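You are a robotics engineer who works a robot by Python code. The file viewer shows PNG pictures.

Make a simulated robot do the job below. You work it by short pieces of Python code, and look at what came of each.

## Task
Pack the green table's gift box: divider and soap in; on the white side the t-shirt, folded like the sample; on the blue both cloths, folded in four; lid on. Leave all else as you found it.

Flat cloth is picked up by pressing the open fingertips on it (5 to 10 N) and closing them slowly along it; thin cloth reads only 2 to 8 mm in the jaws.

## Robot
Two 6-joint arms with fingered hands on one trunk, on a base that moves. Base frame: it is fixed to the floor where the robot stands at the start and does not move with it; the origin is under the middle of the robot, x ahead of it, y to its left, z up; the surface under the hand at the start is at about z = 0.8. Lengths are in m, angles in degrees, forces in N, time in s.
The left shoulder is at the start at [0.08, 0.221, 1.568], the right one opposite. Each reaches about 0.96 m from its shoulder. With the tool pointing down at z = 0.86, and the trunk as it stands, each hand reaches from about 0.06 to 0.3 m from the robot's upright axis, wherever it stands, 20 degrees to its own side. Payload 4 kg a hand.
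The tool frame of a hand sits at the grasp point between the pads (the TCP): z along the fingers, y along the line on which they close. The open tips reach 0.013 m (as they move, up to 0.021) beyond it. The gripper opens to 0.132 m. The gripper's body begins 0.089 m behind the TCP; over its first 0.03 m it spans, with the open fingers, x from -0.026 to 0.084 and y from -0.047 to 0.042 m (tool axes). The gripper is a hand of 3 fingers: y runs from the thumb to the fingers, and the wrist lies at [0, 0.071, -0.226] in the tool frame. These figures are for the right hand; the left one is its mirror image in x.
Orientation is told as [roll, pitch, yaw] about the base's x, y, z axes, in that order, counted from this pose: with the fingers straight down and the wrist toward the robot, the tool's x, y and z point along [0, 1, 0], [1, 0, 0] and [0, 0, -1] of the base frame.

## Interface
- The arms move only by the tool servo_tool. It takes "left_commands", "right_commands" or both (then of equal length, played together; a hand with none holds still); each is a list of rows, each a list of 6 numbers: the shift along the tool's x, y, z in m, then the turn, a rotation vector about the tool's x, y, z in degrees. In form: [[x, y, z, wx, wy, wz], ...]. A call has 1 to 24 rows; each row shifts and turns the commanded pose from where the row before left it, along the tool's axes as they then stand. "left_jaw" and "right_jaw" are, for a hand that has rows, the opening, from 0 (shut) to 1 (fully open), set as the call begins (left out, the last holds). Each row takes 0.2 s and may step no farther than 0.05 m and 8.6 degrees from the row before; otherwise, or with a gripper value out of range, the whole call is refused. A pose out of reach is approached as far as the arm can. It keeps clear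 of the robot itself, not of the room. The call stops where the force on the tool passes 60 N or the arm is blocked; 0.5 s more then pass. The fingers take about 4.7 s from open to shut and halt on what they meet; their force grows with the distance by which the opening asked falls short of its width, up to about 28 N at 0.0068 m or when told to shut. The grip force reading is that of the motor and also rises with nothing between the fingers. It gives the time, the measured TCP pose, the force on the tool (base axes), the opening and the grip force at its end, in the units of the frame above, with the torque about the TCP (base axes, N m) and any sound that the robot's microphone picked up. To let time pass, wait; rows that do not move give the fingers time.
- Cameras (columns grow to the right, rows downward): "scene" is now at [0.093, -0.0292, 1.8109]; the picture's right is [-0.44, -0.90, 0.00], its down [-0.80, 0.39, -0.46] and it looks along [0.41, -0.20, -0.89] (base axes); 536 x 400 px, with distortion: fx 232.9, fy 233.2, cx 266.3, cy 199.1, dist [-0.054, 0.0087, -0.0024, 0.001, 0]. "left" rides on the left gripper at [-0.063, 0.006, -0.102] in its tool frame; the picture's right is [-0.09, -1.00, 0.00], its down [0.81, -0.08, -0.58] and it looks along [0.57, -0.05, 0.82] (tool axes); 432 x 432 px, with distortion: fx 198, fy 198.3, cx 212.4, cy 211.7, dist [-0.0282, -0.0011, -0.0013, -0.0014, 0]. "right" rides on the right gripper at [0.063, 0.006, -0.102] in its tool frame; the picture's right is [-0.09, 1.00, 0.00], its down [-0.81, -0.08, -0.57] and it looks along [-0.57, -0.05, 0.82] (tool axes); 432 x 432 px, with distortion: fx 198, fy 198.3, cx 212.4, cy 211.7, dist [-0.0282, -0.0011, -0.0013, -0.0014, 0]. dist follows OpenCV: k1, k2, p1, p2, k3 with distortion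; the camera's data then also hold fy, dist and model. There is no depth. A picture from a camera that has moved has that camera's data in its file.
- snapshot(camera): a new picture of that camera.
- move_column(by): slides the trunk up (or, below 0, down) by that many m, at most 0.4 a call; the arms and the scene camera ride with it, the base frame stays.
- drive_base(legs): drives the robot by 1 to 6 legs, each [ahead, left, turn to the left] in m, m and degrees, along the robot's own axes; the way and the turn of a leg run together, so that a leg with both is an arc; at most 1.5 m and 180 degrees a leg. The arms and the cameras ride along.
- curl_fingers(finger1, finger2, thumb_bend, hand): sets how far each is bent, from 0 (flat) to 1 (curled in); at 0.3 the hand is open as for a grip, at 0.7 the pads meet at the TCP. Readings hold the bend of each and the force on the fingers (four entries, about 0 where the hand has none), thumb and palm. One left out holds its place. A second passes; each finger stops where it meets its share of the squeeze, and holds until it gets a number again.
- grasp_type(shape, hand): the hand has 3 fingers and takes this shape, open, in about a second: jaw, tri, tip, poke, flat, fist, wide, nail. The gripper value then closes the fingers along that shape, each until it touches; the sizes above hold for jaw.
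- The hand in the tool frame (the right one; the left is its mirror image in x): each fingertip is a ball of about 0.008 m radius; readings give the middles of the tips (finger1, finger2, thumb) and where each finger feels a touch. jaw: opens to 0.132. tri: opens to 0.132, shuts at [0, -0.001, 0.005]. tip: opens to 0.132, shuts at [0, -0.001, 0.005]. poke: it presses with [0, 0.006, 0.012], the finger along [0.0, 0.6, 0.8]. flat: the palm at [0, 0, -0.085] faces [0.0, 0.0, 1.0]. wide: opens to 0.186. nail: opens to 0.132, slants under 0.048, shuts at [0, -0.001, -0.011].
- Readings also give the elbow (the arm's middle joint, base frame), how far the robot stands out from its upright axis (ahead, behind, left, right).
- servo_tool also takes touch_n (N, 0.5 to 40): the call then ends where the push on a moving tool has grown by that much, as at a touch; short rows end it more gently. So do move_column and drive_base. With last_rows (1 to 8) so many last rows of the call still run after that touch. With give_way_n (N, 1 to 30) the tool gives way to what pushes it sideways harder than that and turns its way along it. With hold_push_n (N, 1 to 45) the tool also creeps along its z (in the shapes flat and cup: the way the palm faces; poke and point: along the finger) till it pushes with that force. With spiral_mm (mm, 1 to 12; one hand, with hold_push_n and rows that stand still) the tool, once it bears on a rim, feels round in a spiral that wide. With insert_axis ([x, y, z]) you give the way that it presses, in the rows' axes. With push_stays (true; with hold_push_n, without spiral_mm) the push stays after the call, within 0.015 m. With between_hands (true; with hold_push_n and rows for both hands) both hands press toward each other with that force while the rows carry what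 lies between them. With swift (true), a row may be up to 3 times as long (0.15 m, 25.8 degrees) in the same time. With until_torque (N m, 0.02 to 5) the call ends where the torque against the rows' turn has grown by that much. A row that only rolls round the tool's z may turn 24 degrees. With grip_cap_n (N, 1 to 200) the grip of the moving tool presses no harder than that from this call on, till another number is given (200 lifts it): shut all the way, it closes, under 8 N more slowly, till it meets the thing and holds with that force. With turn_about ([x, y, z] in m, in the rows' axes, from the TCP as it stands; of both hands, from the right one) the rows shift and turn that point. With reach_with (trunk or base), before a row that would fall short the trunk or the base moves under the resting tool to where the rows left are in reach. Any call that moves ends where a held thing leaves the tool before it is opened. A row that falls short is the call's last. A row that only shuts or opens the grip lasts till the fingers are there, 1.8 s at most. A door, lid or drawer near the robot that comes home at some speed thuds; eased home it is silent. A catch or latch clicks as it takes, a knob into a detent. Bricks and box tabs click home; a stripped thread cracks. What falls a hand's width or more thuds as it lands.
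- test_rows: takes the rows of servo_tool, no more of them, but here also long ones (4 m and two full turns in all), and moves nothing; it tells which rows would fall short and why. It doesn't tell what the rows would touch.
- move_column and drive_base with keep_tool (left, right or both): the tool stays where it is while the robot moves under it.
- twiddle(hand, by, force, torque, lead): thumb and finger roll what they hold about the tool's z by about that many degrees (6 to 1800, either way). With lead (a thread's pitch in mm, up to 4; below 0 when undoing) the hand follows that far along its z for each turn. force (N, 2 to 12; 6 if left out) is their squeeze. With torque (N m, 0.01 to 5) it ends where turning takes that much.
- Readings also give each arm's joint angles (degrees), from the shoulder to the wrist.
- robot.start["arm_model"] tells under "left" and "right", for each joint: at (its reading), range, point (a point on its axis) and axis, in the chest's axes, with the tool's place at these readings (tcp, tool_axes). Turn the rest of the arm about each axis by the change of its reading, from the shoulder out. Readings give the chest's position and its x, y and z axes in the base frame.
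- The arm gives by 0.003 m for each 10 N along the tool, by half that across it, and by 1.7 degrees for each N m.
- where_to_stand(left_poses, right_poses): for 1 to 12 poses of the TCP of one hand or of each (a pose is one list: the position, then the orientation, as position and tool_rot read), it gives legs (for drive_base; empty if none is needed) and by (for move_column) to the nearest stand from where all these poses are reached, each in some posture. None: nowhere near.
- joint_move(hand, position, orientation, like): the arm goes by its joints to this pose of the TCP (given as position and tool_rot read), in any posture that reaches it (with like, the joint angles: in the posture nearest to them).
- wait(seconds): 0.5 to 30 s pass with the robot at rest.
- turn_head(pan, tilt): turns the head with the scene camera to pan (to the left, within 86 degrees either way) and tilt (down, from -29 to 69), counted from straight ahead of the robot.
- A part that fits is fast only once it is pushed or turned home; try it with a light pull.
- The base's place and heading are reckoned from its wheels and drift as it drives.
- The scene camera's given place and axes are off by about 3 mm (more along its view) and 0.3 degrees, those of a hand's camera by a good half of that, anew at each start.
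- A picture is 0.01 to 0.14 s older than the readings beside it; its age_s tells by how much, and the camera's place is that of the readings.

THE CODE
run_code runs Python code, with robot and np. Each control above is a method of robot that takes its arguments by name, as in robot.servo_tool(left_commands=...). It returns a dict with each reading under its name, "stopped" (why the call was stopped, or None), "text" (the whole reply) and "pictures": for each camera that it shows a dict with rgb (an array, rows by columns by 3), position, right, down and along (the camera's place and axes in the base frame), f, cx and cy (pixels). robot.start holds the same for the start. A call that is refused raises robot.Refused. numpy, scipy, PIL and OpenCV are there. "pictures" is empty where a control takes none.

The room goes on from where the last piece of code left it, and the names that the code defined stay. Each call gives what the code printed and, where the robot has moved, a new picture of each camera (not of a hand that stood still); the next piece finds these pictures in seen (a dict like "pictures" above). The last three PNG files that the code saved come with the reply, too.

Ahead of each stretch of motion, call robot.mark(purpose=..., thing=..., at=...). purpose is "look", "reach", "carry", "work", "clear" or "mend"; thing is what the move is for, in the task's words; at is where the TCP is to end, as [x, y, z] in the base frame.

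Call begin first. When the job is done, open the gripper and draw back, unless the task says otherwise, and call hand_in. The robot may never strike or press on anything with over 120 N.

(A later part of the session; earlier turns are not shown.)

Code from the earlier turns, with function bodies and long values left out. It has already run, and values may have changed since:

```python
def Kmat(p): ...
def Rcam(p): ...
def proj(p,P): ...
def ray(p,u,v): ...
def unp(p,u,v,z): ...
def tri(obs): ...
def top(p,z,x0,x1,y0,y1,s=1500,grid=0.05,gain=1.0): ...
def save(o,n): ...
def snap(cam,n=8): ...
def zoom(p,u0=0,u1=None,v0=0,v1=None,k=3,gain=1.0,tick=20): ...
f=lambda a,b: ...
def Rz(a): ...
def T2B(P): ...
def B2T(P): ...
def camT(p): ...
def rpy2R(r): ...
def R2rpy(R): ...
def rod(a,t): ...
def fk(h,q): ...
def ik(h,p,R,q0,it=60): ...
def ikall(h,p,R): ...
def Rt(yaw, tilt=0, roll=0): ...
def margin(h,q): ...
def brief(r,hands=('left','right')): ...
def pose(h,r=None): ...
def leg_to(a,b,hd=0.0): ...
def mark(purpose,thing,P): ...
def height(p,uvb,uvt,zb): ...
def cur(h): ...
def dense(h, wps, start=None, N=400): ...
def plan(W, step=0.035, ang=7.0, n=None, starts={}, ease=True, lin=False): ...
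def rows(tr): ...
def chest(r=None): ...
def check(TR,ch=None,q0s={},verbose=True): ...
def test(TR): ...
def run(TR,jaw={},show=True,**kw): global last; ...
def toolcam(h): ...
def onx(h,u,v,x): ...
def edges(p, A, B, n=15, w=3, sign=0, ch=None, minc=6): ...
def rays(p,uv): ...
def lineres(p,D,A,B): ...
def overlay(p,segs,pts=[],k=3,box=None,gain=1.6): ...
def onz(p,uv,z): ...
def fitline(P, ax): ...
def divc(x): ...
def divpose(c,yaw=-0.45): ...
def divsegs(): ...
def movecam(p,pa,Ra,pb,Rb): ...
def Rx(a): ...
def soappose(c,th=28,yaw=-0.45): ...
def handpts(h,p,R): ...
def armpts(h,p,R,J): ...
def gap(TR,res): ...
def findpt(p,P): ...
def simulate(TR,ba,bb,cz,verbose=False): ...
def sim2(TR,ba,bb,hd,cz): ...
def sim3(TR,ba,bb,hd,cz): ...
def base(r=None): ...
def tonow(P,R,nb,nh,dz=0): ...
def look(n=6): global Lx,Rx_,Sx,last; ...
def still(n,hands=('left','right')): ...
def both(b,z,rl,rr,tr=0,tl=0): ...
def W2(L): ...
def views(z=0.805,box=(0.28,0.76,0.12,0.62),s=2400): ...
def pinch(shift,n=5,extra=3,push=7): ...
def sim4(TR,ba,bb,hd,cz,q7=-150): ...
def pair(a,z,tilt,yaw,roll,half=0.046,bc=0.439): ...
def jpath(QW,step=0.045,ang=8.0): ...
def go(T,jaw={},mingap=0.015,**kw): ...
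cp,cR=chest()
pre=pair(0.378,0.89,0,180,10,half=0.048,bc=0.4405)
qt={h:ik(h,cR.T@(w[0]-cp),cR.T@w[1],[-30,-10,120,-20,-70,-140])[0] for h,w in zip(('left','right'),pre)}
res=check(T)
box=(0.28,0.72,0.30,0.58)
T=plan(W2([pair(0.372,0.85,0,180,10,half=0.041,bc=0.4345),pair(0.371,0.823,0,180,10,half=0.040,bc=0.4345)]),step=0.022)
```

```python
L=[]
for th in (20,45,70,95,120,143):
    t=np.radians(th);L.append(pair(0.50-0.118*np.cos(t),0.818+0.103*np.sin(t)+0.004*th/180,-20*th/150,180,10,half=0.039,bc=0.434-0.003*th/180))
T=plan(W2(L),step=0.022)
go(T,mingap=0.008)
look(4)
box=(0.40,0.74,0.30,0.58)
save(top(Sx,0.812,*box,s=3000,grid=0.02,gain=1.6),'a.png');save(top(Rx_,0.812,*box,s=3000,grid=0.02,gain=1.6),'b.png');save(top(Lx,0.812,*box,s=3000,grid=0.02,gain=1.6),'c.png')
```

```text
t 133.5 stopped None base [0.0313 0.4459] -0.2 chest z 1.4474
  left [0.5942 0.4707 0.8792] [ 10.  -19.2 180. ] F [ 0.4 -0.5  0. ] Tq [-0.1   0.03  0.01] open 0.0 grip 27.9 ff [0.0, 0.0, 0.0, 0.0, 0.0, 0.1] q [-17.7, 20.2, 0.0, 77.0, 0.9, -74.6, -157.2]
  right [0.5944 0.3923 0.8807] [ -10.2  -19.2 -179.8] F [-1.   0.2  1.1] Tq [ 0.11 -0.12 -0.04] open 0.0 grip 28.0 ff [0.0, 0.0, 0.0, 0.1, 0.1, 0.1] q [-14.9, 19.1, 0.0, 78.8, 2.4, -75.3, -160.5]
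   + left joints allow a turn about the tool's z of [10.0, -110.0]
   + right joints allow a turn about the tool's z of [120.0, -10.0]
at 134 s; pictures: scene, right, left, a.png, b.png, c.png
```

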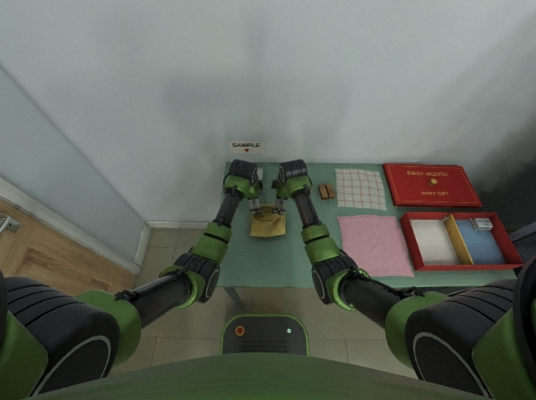

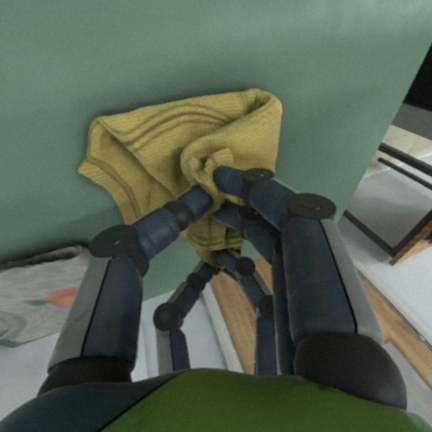

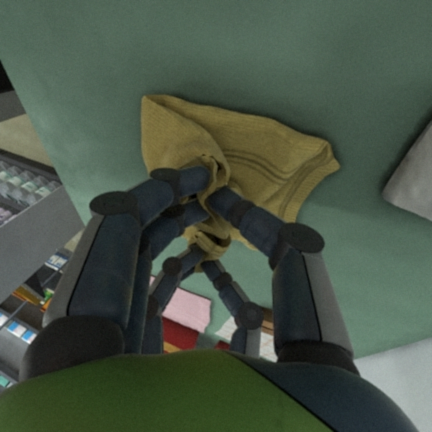

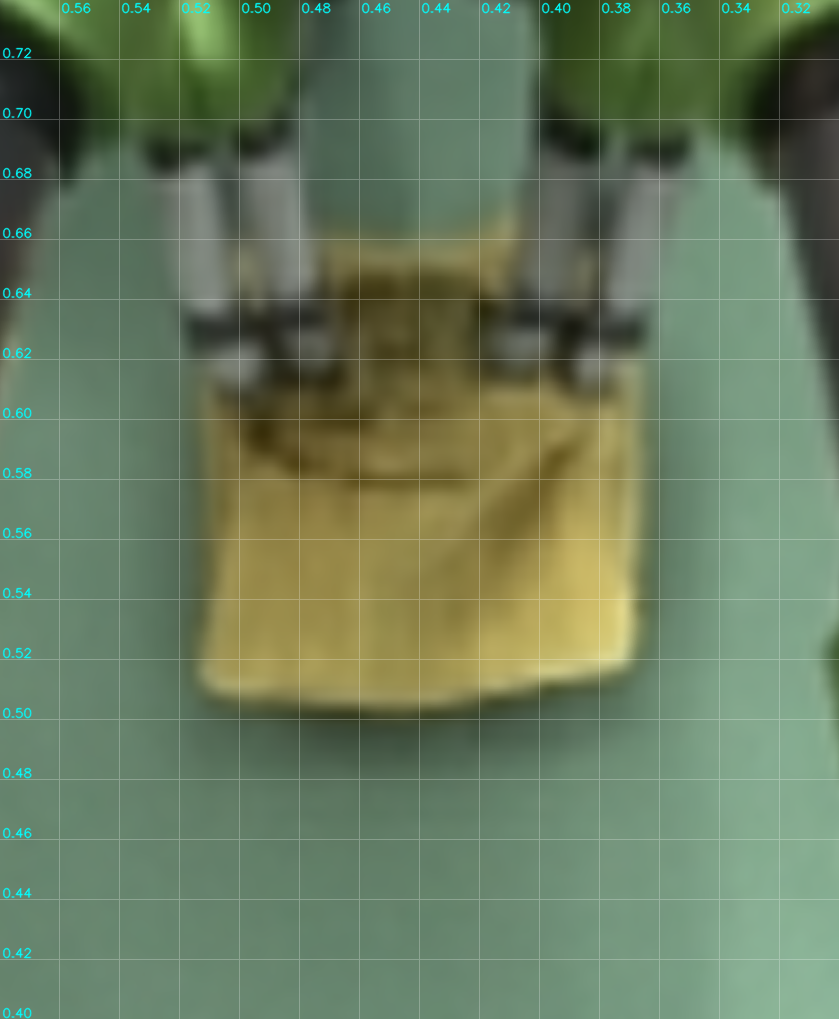

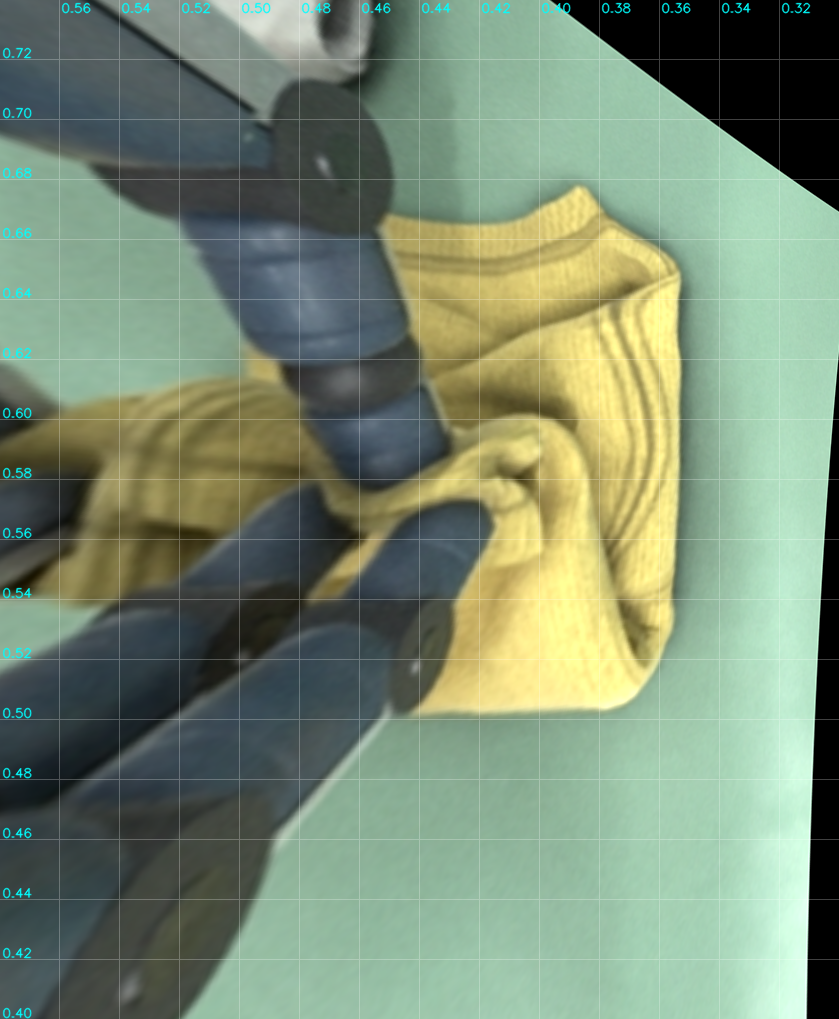

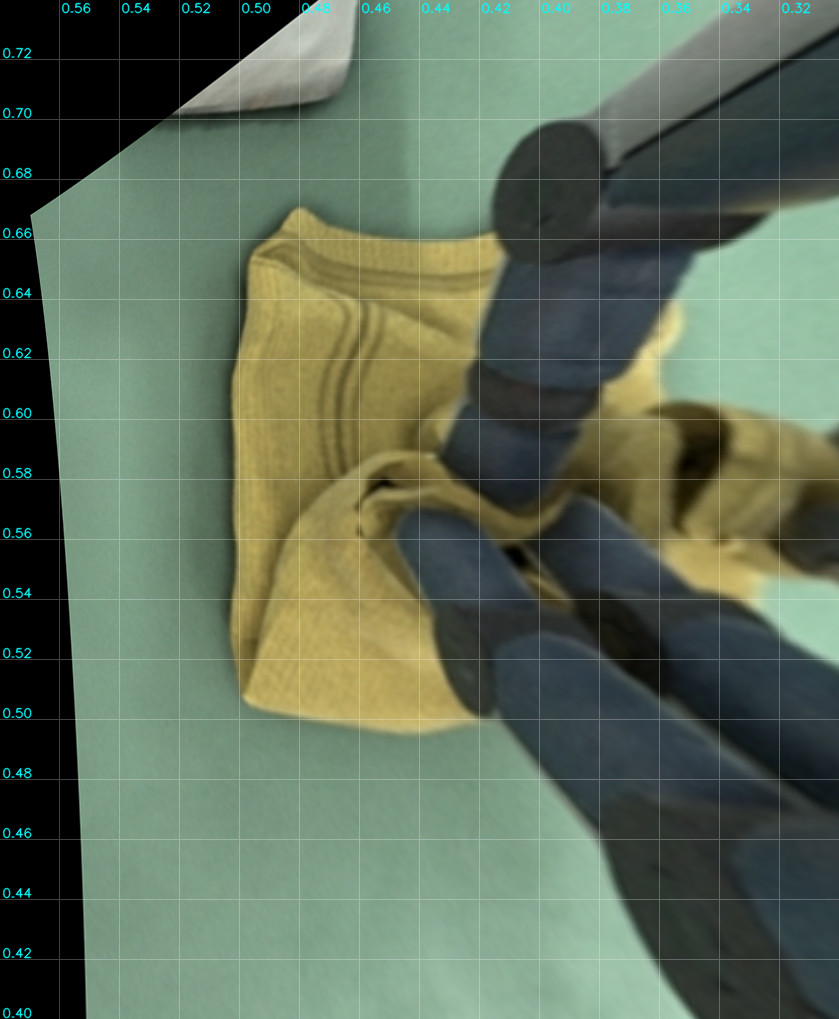

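```python
HB=0.431
go(plan(W2([pair(0.603,0.86,-21,180,10,0.039,HB),pair(0.608,0.841,-20,180,10,0.039,HB)]),step=0.016),mingap=0.008,show=False)
mark('work','t-shirt',[0.69,0.392,0.842])
T=plan(W2([pair(0.625,0.8415,-8,180,10,0.039,HB),pair(0.655,0.842,2,180,10,0.039,HB),pair(0.683,0.842,6,180,10,0.039,HB)]),step=0.0085,ang=3.5,ease=False)
T2=plan(W2([pair(0.685,0.865,7,180,10,0.041,HB),pair(0.62,0.90,14,180,10,0.045,HB),pair(0.50,0.885,25,180,10,0.047,HB)]),step=0.035,starts={h:T[h][-1] for h in T})
go({h:T[h]+T2[h][1:] for h in T},jaw={'left':0.2,'right':0.2},mingap=0.008)
look(4)
box=(0.44,0.74,0.30,0.58)
save(top(Sx,0.815,*box,s=3000,grid=0.02,gain=1.6),'a.png');save(zoom(Rx_,k=3,gain=1.6),'b.png');save(zoom(Lx,k=3,gain=1.6),'c.png')
```

```text
t 140.6 stopped None base [0.0313 0.4459] -0.2 chest z 1.4474
  left [0.5005 0.479  0.8846] [  9.8  25.3 179.7] F [ 0.7 -0.1 -0.4] Tq [ 0.03  0.03 -0.02] open 0.0257 grip 0.2 ff [0.1, 0.0, 0.0, 0.0, 0.1, 0.0] q [-32.8, -16.8, 0.0, 109.5, -40.4, -35.8, -125.2]
  right [0.4998 0.3841 0.8847] [ -9.9  25.3 179.7] F [-0.2  0.5 -0.7] Tq [-0.06 -0.08 -0.05] open 0.0273 grip 0.0 ff [0.0, 0.0, 0.0, 0.1, 0.0, 0.0] q [-28.3, -18.8, 0.0, 111.1, -35.5, -32.7, -130.8]
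   + left joints allow a turn about the tool's z of [10.0, -130.0]
   + right joints allow a turn about the tool's z of [140.0, -10.0]
at 141 s; pictures: scene, right, left, a.png, b.png, c.png
```

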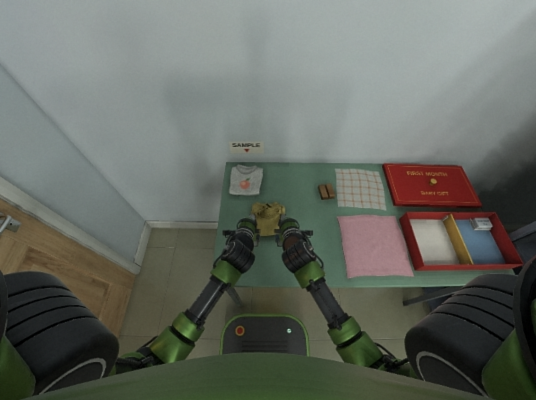

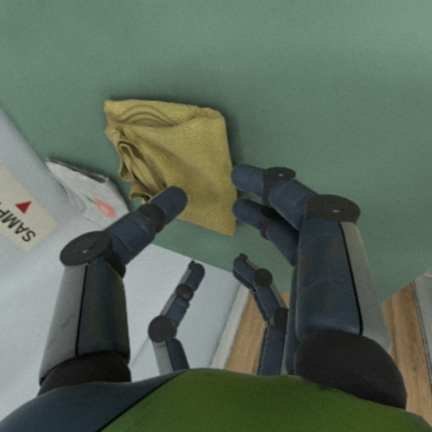

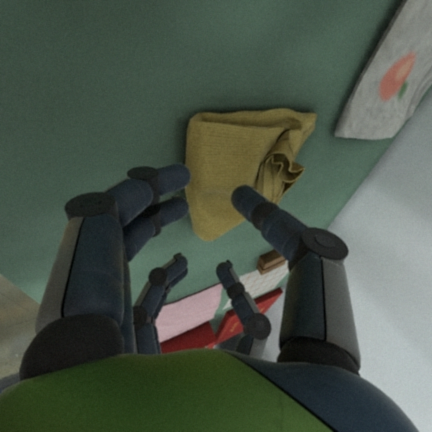

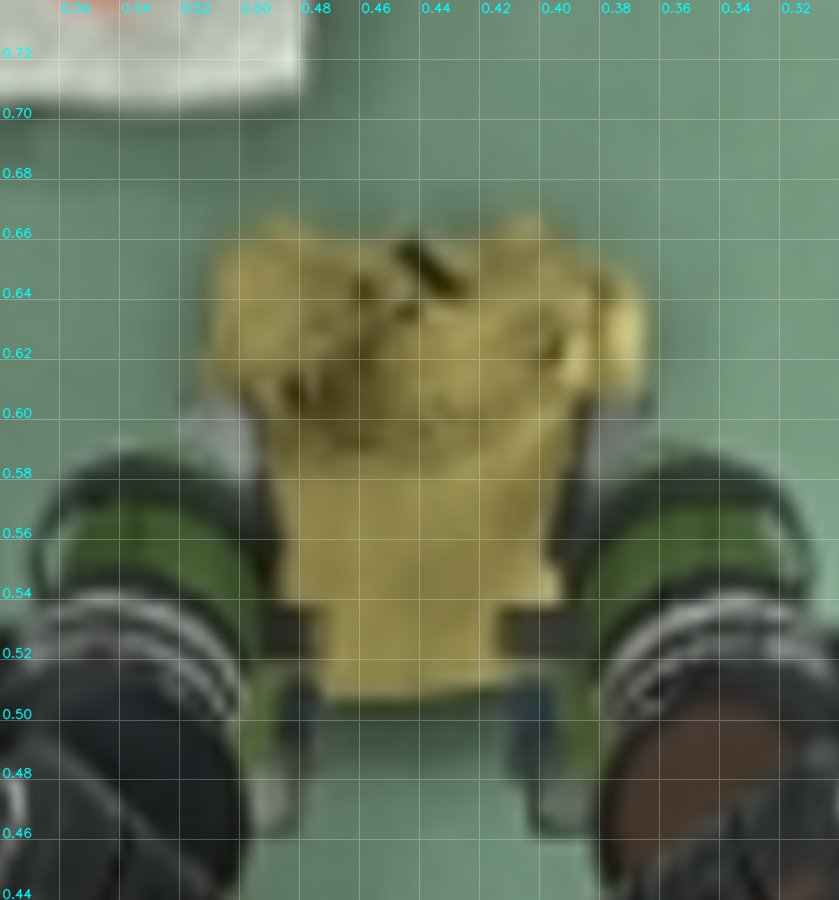

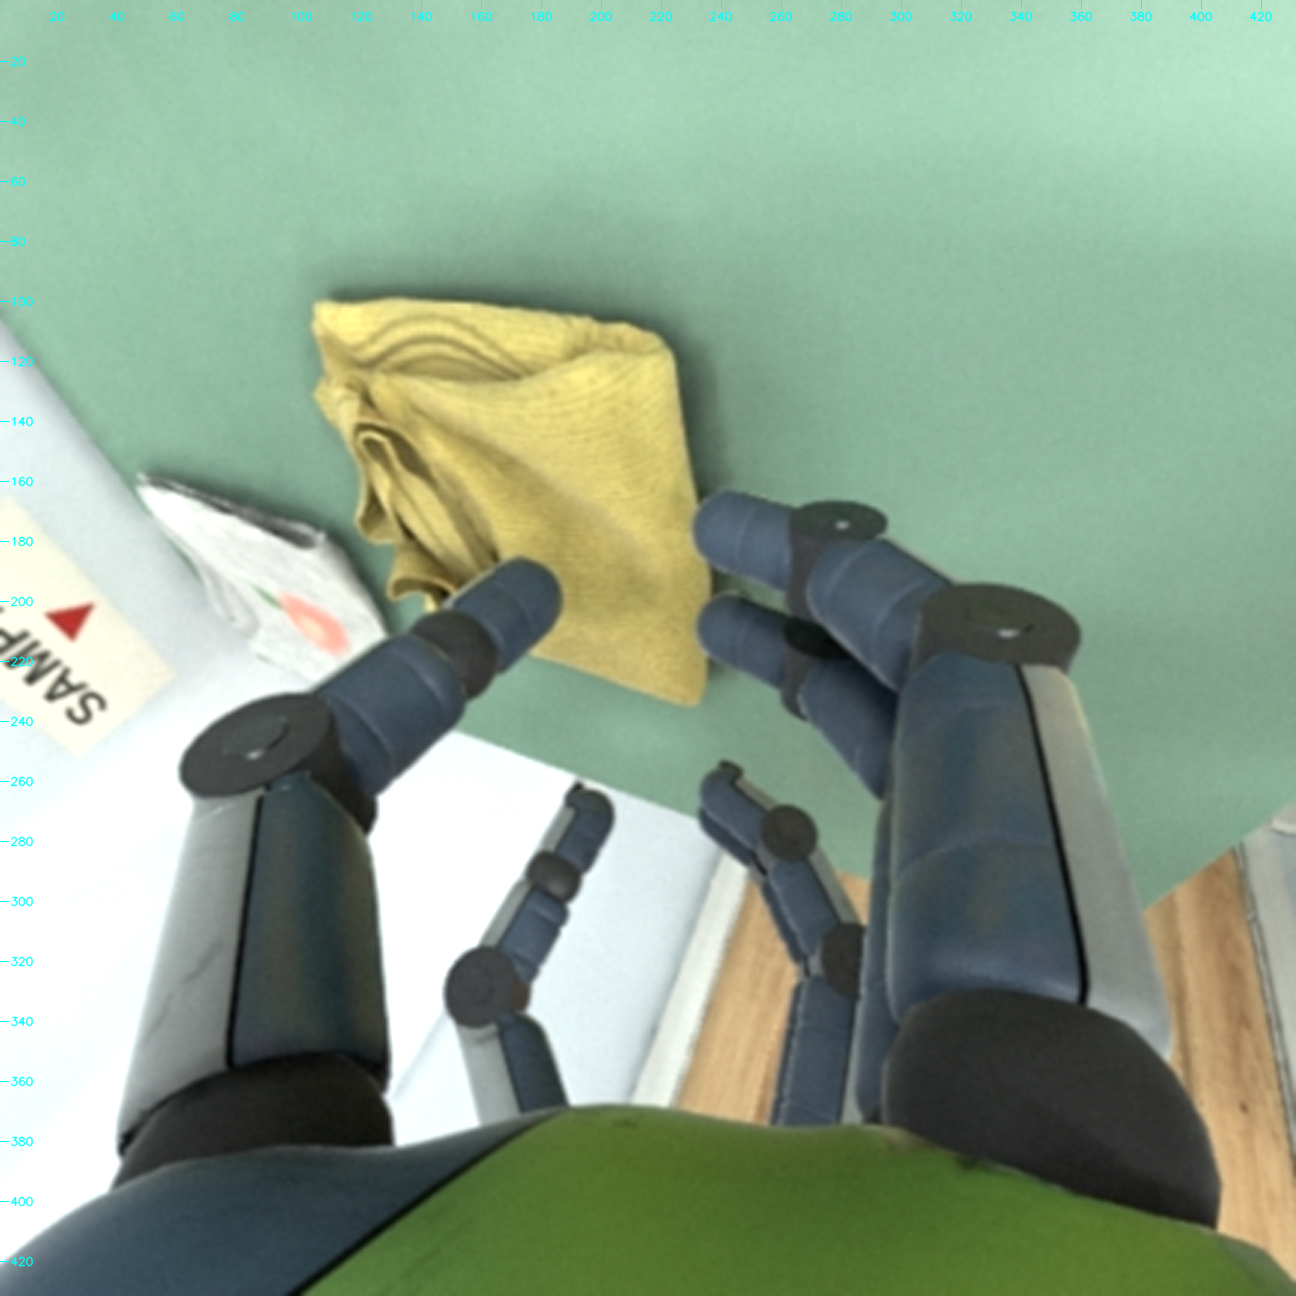

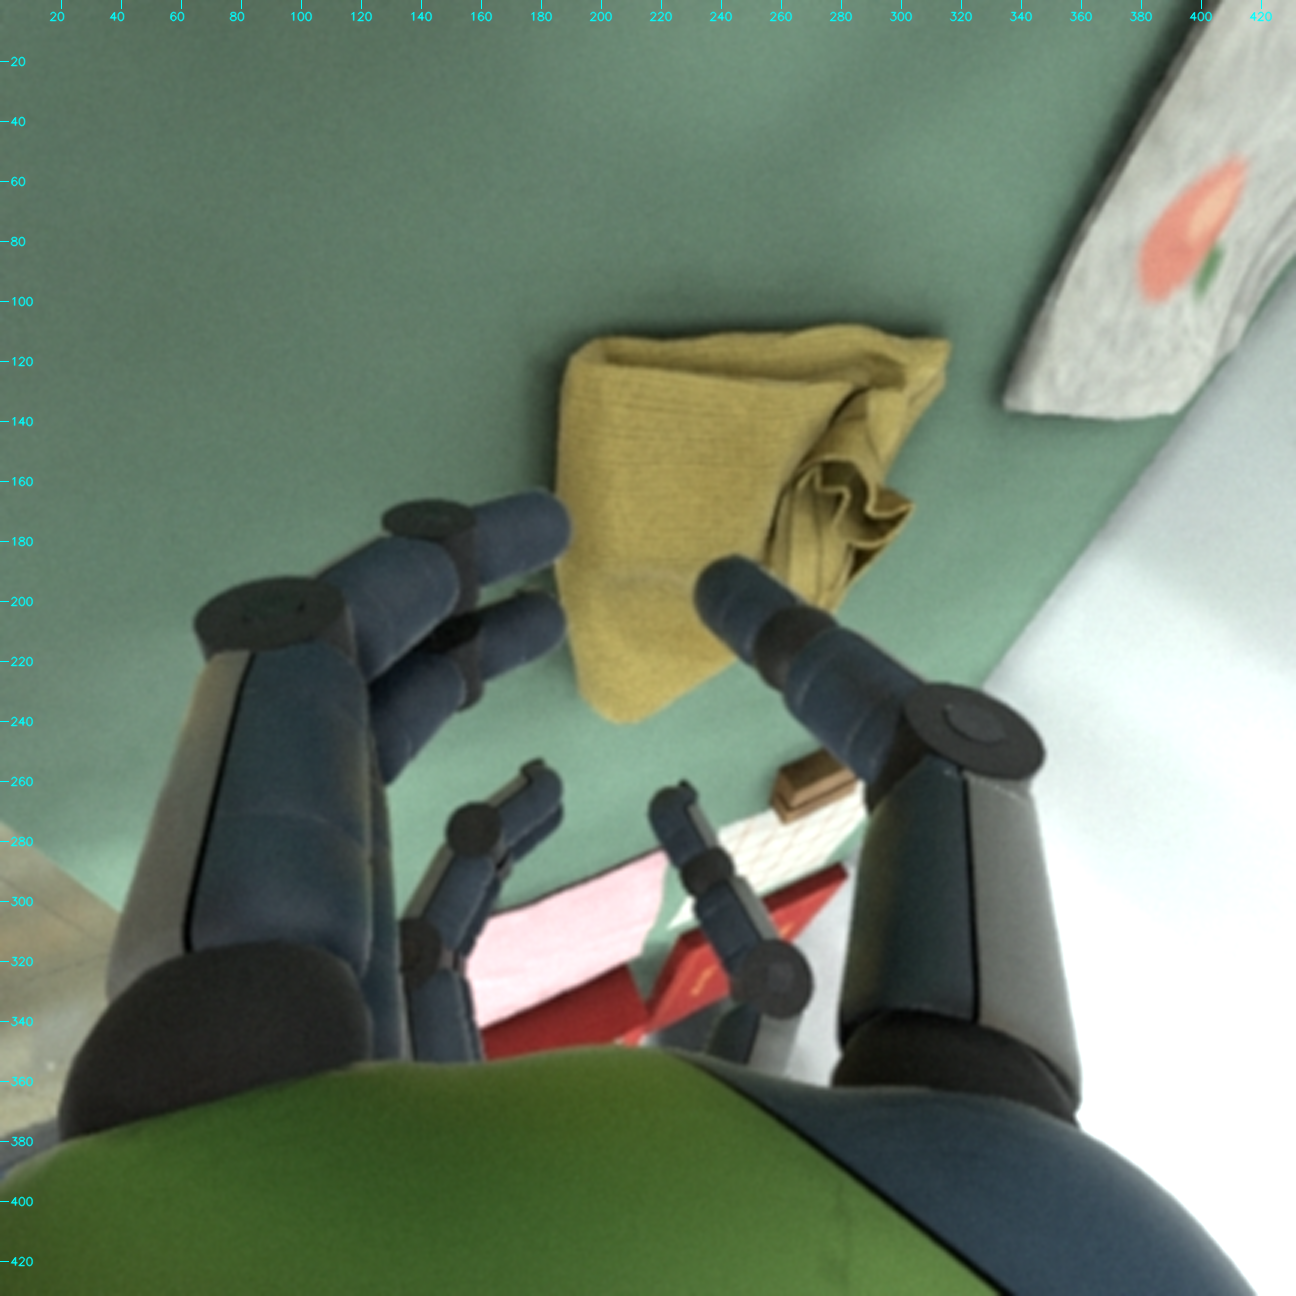

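```python
def epi(p,uv,q,zs):
    return [(z,np.round(unp(p,*uv,z),3),np.round(proj(q,unp(p,*uv,z)),1)) for z in zs]
for uv in [(303,168),(284,183),(277,153),(258,183)]:
    print(uv,epi(Lx,uv,Rx_,(0.82,0.835,0.85,0.865)))
save(zoom(Rx_,90,250,90,240,k=8,gain=1.6,tick=10),'b.png');save(zoom(Lx,175,335,95,245,k=8,gain=1.9,tick=10),'c.png')
print(Lx['position'],Rx_['position'])
```

```text
(303, 168) [(0.82, array([0.661, 0.433, 0.82 ]), array([122.6, 169.5])), (0.835, array([0.639, 0.446, 0.835]), array([131.4, 187.9])), (0.85, array([0.618, 0.459, 0.85 ]), array([140.8, 207.4])), (0.865, array([0.597, 0.472, 0.865]), array([150.9, 228.3]))]
(284, 183) [(0.82, array([0.637, 0.414, 0.82 ]), array([130.9, 159.2])), (0.835, array([0.618, 0.43 , 0.835]), array([139.7, 180. ])), (0.85, array([0.6  , 0.445, 0.85 ]), array([149.1, 201.8])), (0.865, array([0.581, 0.46 , 0.865]), array([158.9, 224.7]))]
(277, 153) [(0.82, array([0.607, 0.461, 0.82 ]), array([162.6, 194.8])), (0.835, array([0.592, 0.471, 0.835]), array([168.3, 211.2])), (0.85, array([0.576, 0.481, 0.85 ]), array([174.5, 228.7])), (0.865, array([0.56 , 0.492, 0.865]), array([181.1, 247.3]))]
(258, 183) [(0.82, array([0.594, 0.424, 0.82 ]), array([163.7, 172.3])), (0.835, array([0.579, 0.439, 0.835]), array([170.1, 192.7])), (0.85, array([0.565, 0.453, 0.85 ]), array([176.8, 214. ])), (0.865, array([0.551, 0.467, 0.865]), array([183.8, 236.2]))]
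[0.457  0.5589 0.9633] [0.4556 0.3046 0.9637]
at 141 s; pictures: b.png, c.png
```

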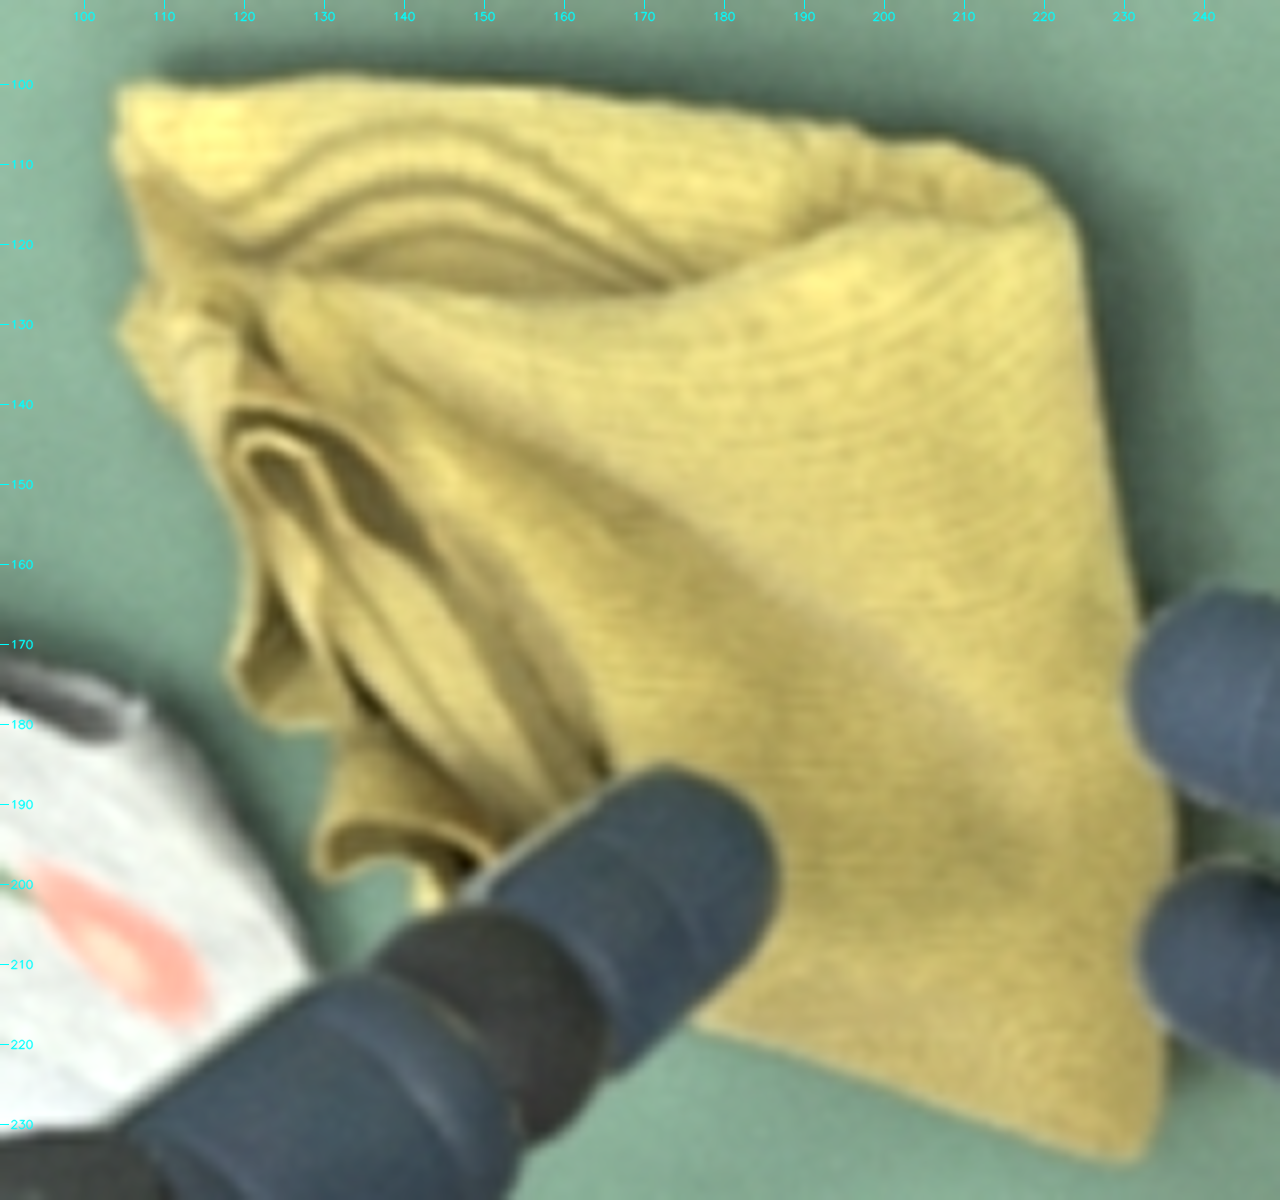

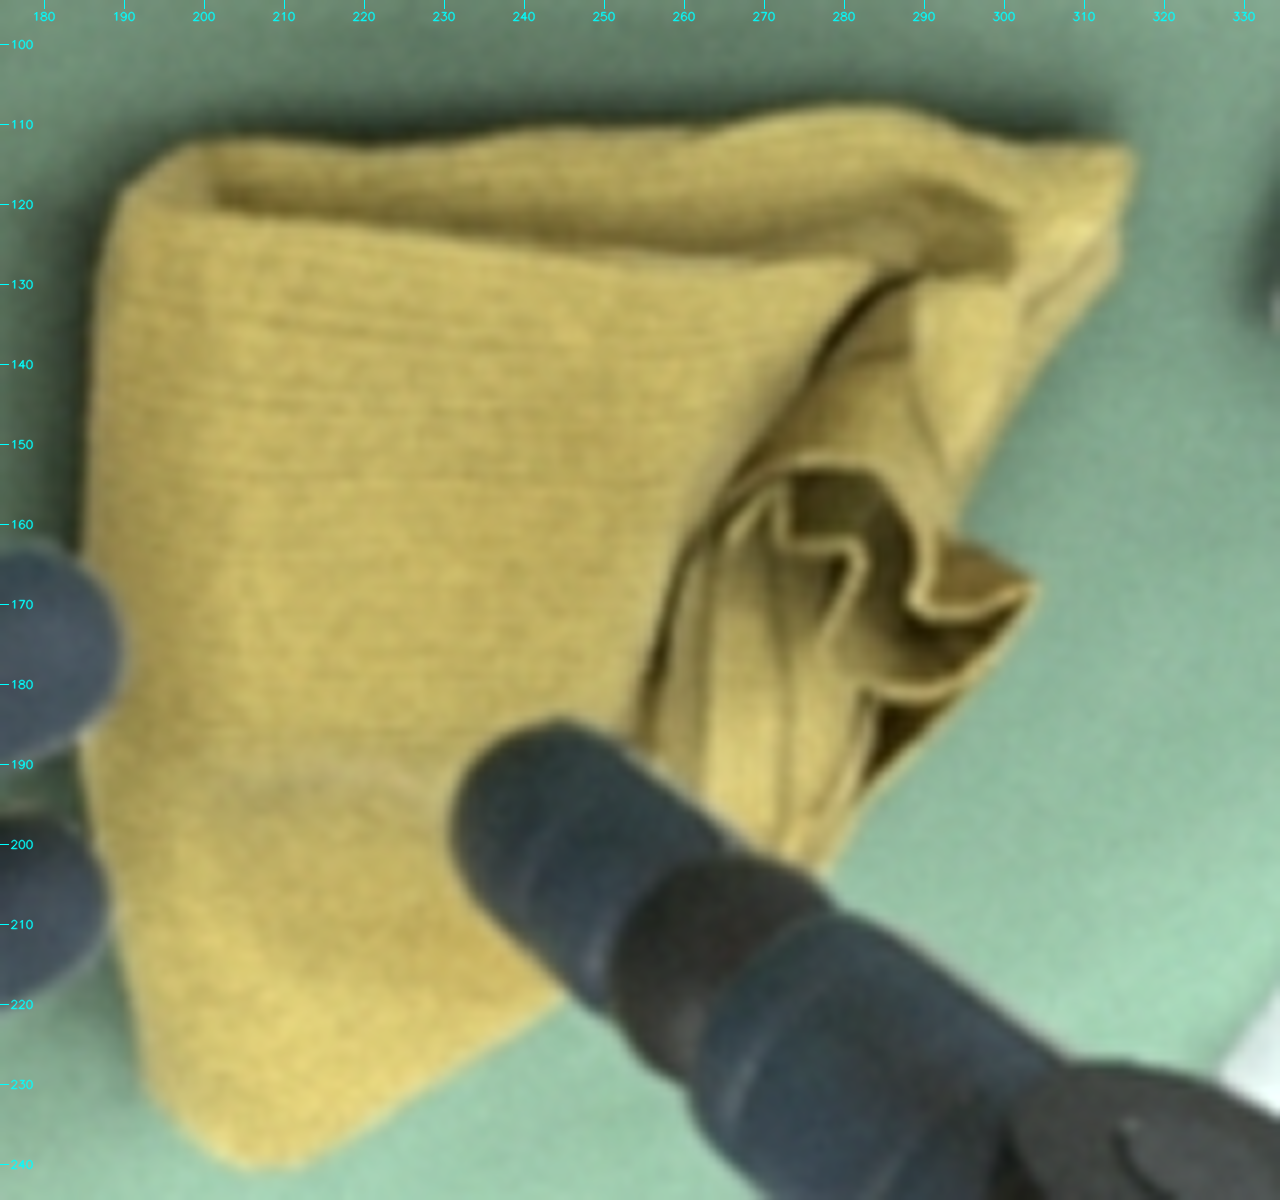

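```python
RL=Rt(180,25,-5);RR=Rt(180,25,10)
T=plan({'left':[([0.545,0.452,0.858],RL),([0.585,0.443,0.8435],RL),([0.63,0.443,0.8425],RL),([0.678,0.443,0.840],RL),([0.682,0.445,0.862],RL),([0.61,0.46,0.895],Rt(180,25,-8)),([0.50,0.476,0.875],Rt(180,25,-10))],
        'right':[([0.50,0.352,0.885],RR)]+[([0.50,0.345,0.885],RR)]*4+[([0.50,0.36,0.885],RR),([0.50,0.386,0.875],RR)]},step=0.02)
mark('work','t-shirt',[0.678,0.443,0.84])
go(T,mingap=0.008)
look(4)
save(top(Sx,0.815,*box,s=3000,grid=0.02,gain=1.6),'a.png');save(zoom(Rx_,70,260,60,250,k=6,gain=1.6,tick=10),'b.png');save(zoom(Lx,165,355,65,255,k=6,gain=1.9,tick=10),'c.png')
```

```text
t 145.8 stopped None base [0.0313 0.4459] -0.2 chest z 1.4474
  left [0.4999 0.4761 0.875 ] [   9.8   25.  -179.5] F [ 1.   0.3 -0.6] Tq [-0.04  0.05 -0.08] open 0.0261 grip 0.0 ff [0.0, 0.0, 0.0, 0.0, 0.0, 0.1] q [-33.7, -16.3, 0.0, 107.6, -43.0, -36.0, -121.8]
  right [0.4996 0.3864 0.8746] [ -10.1   24.7 -179.8] F [-0.5 -0.7 -1. ] Tq [ 0.11 -0.16  0.06] open 0.0273 grip 0.1 ff [0.1, 0.0, 0.0, 0.1, 0.1, 0.0] q [-28.1, -18.4, 0.0, 109.3, -34.9, -31.7, -131.0]
   + left joints allow a turn about the tool's z of [10.0, -320.0]
   + right joints allow a turn about the tool's z of [330.0, -10.0]
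at 146 s; pictures: scene, right, left, a.png, b.png, c.png
```

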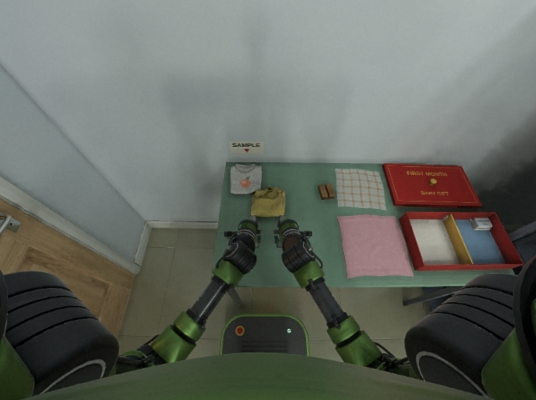

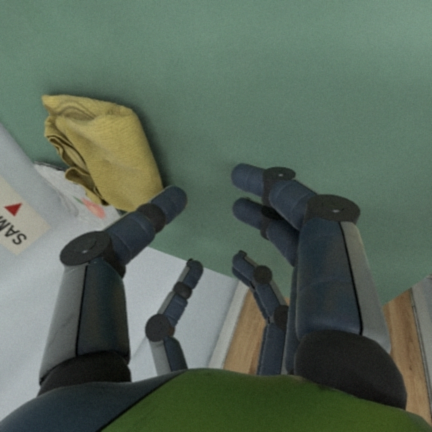

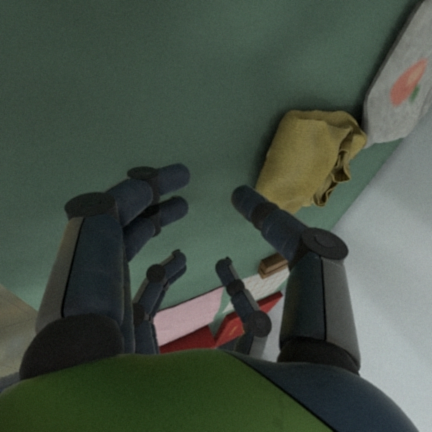

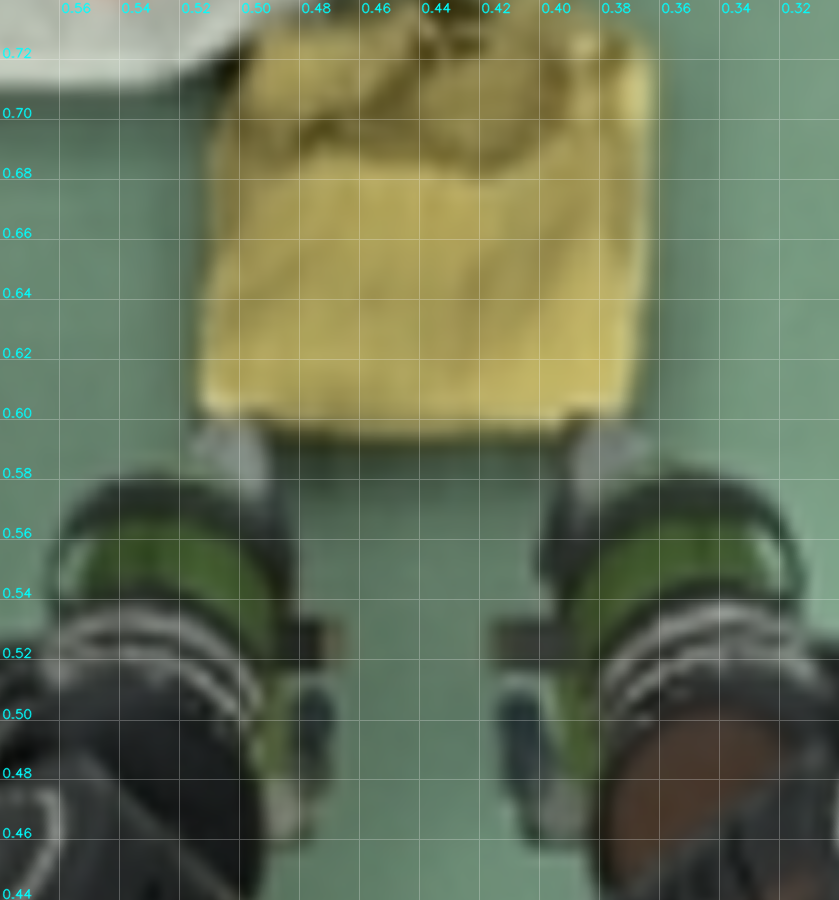

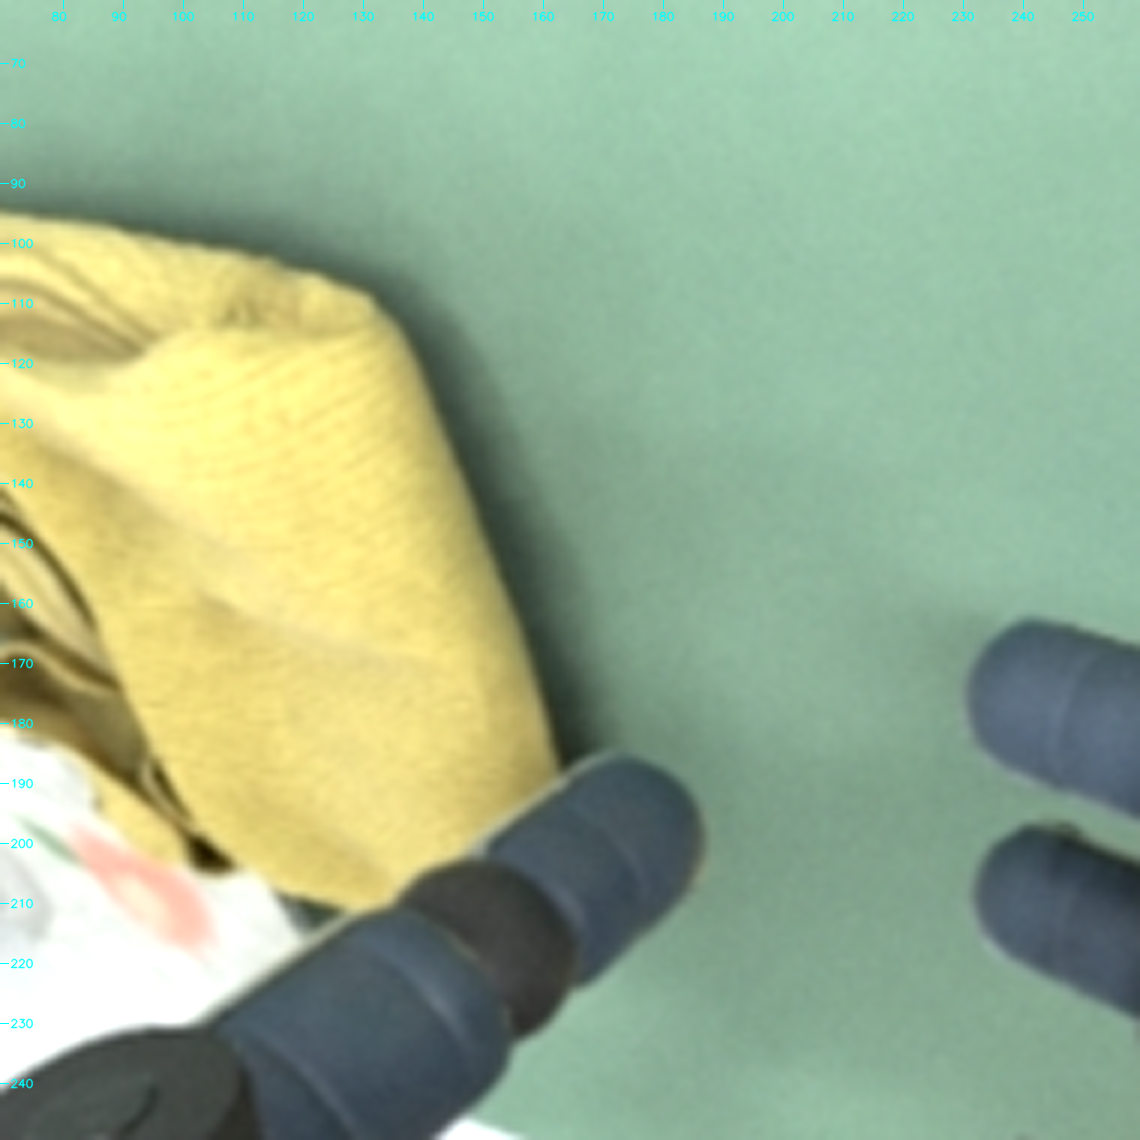

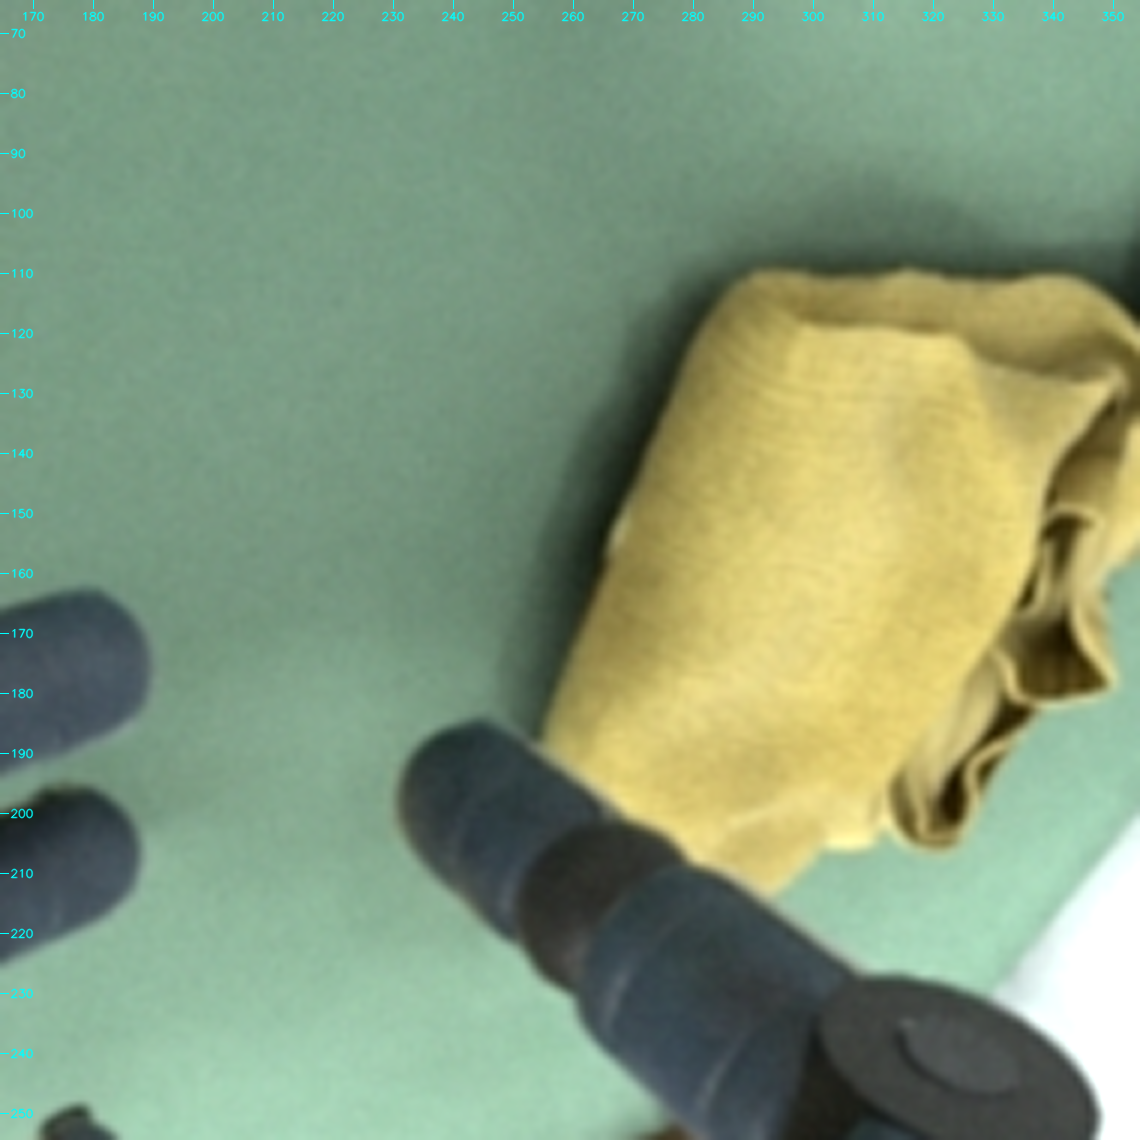

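```python
look(10)
box=(0.54,0.95,0.30,0.68)
save(np.hstack([top(Sx,0.815,*box,s=2400,grid=0.02,gain=1.6)]),'a.png');save(zoom(Lx,230,432,0,230,k=5,gain=1.9,tick=10),'b.png');save(zoom(Rx_,0,200,70,260,k=6,gain=1.5,tick=10),'c.png')
```

```text
at 146 s; pictures: a.png, b.png, c.png
```

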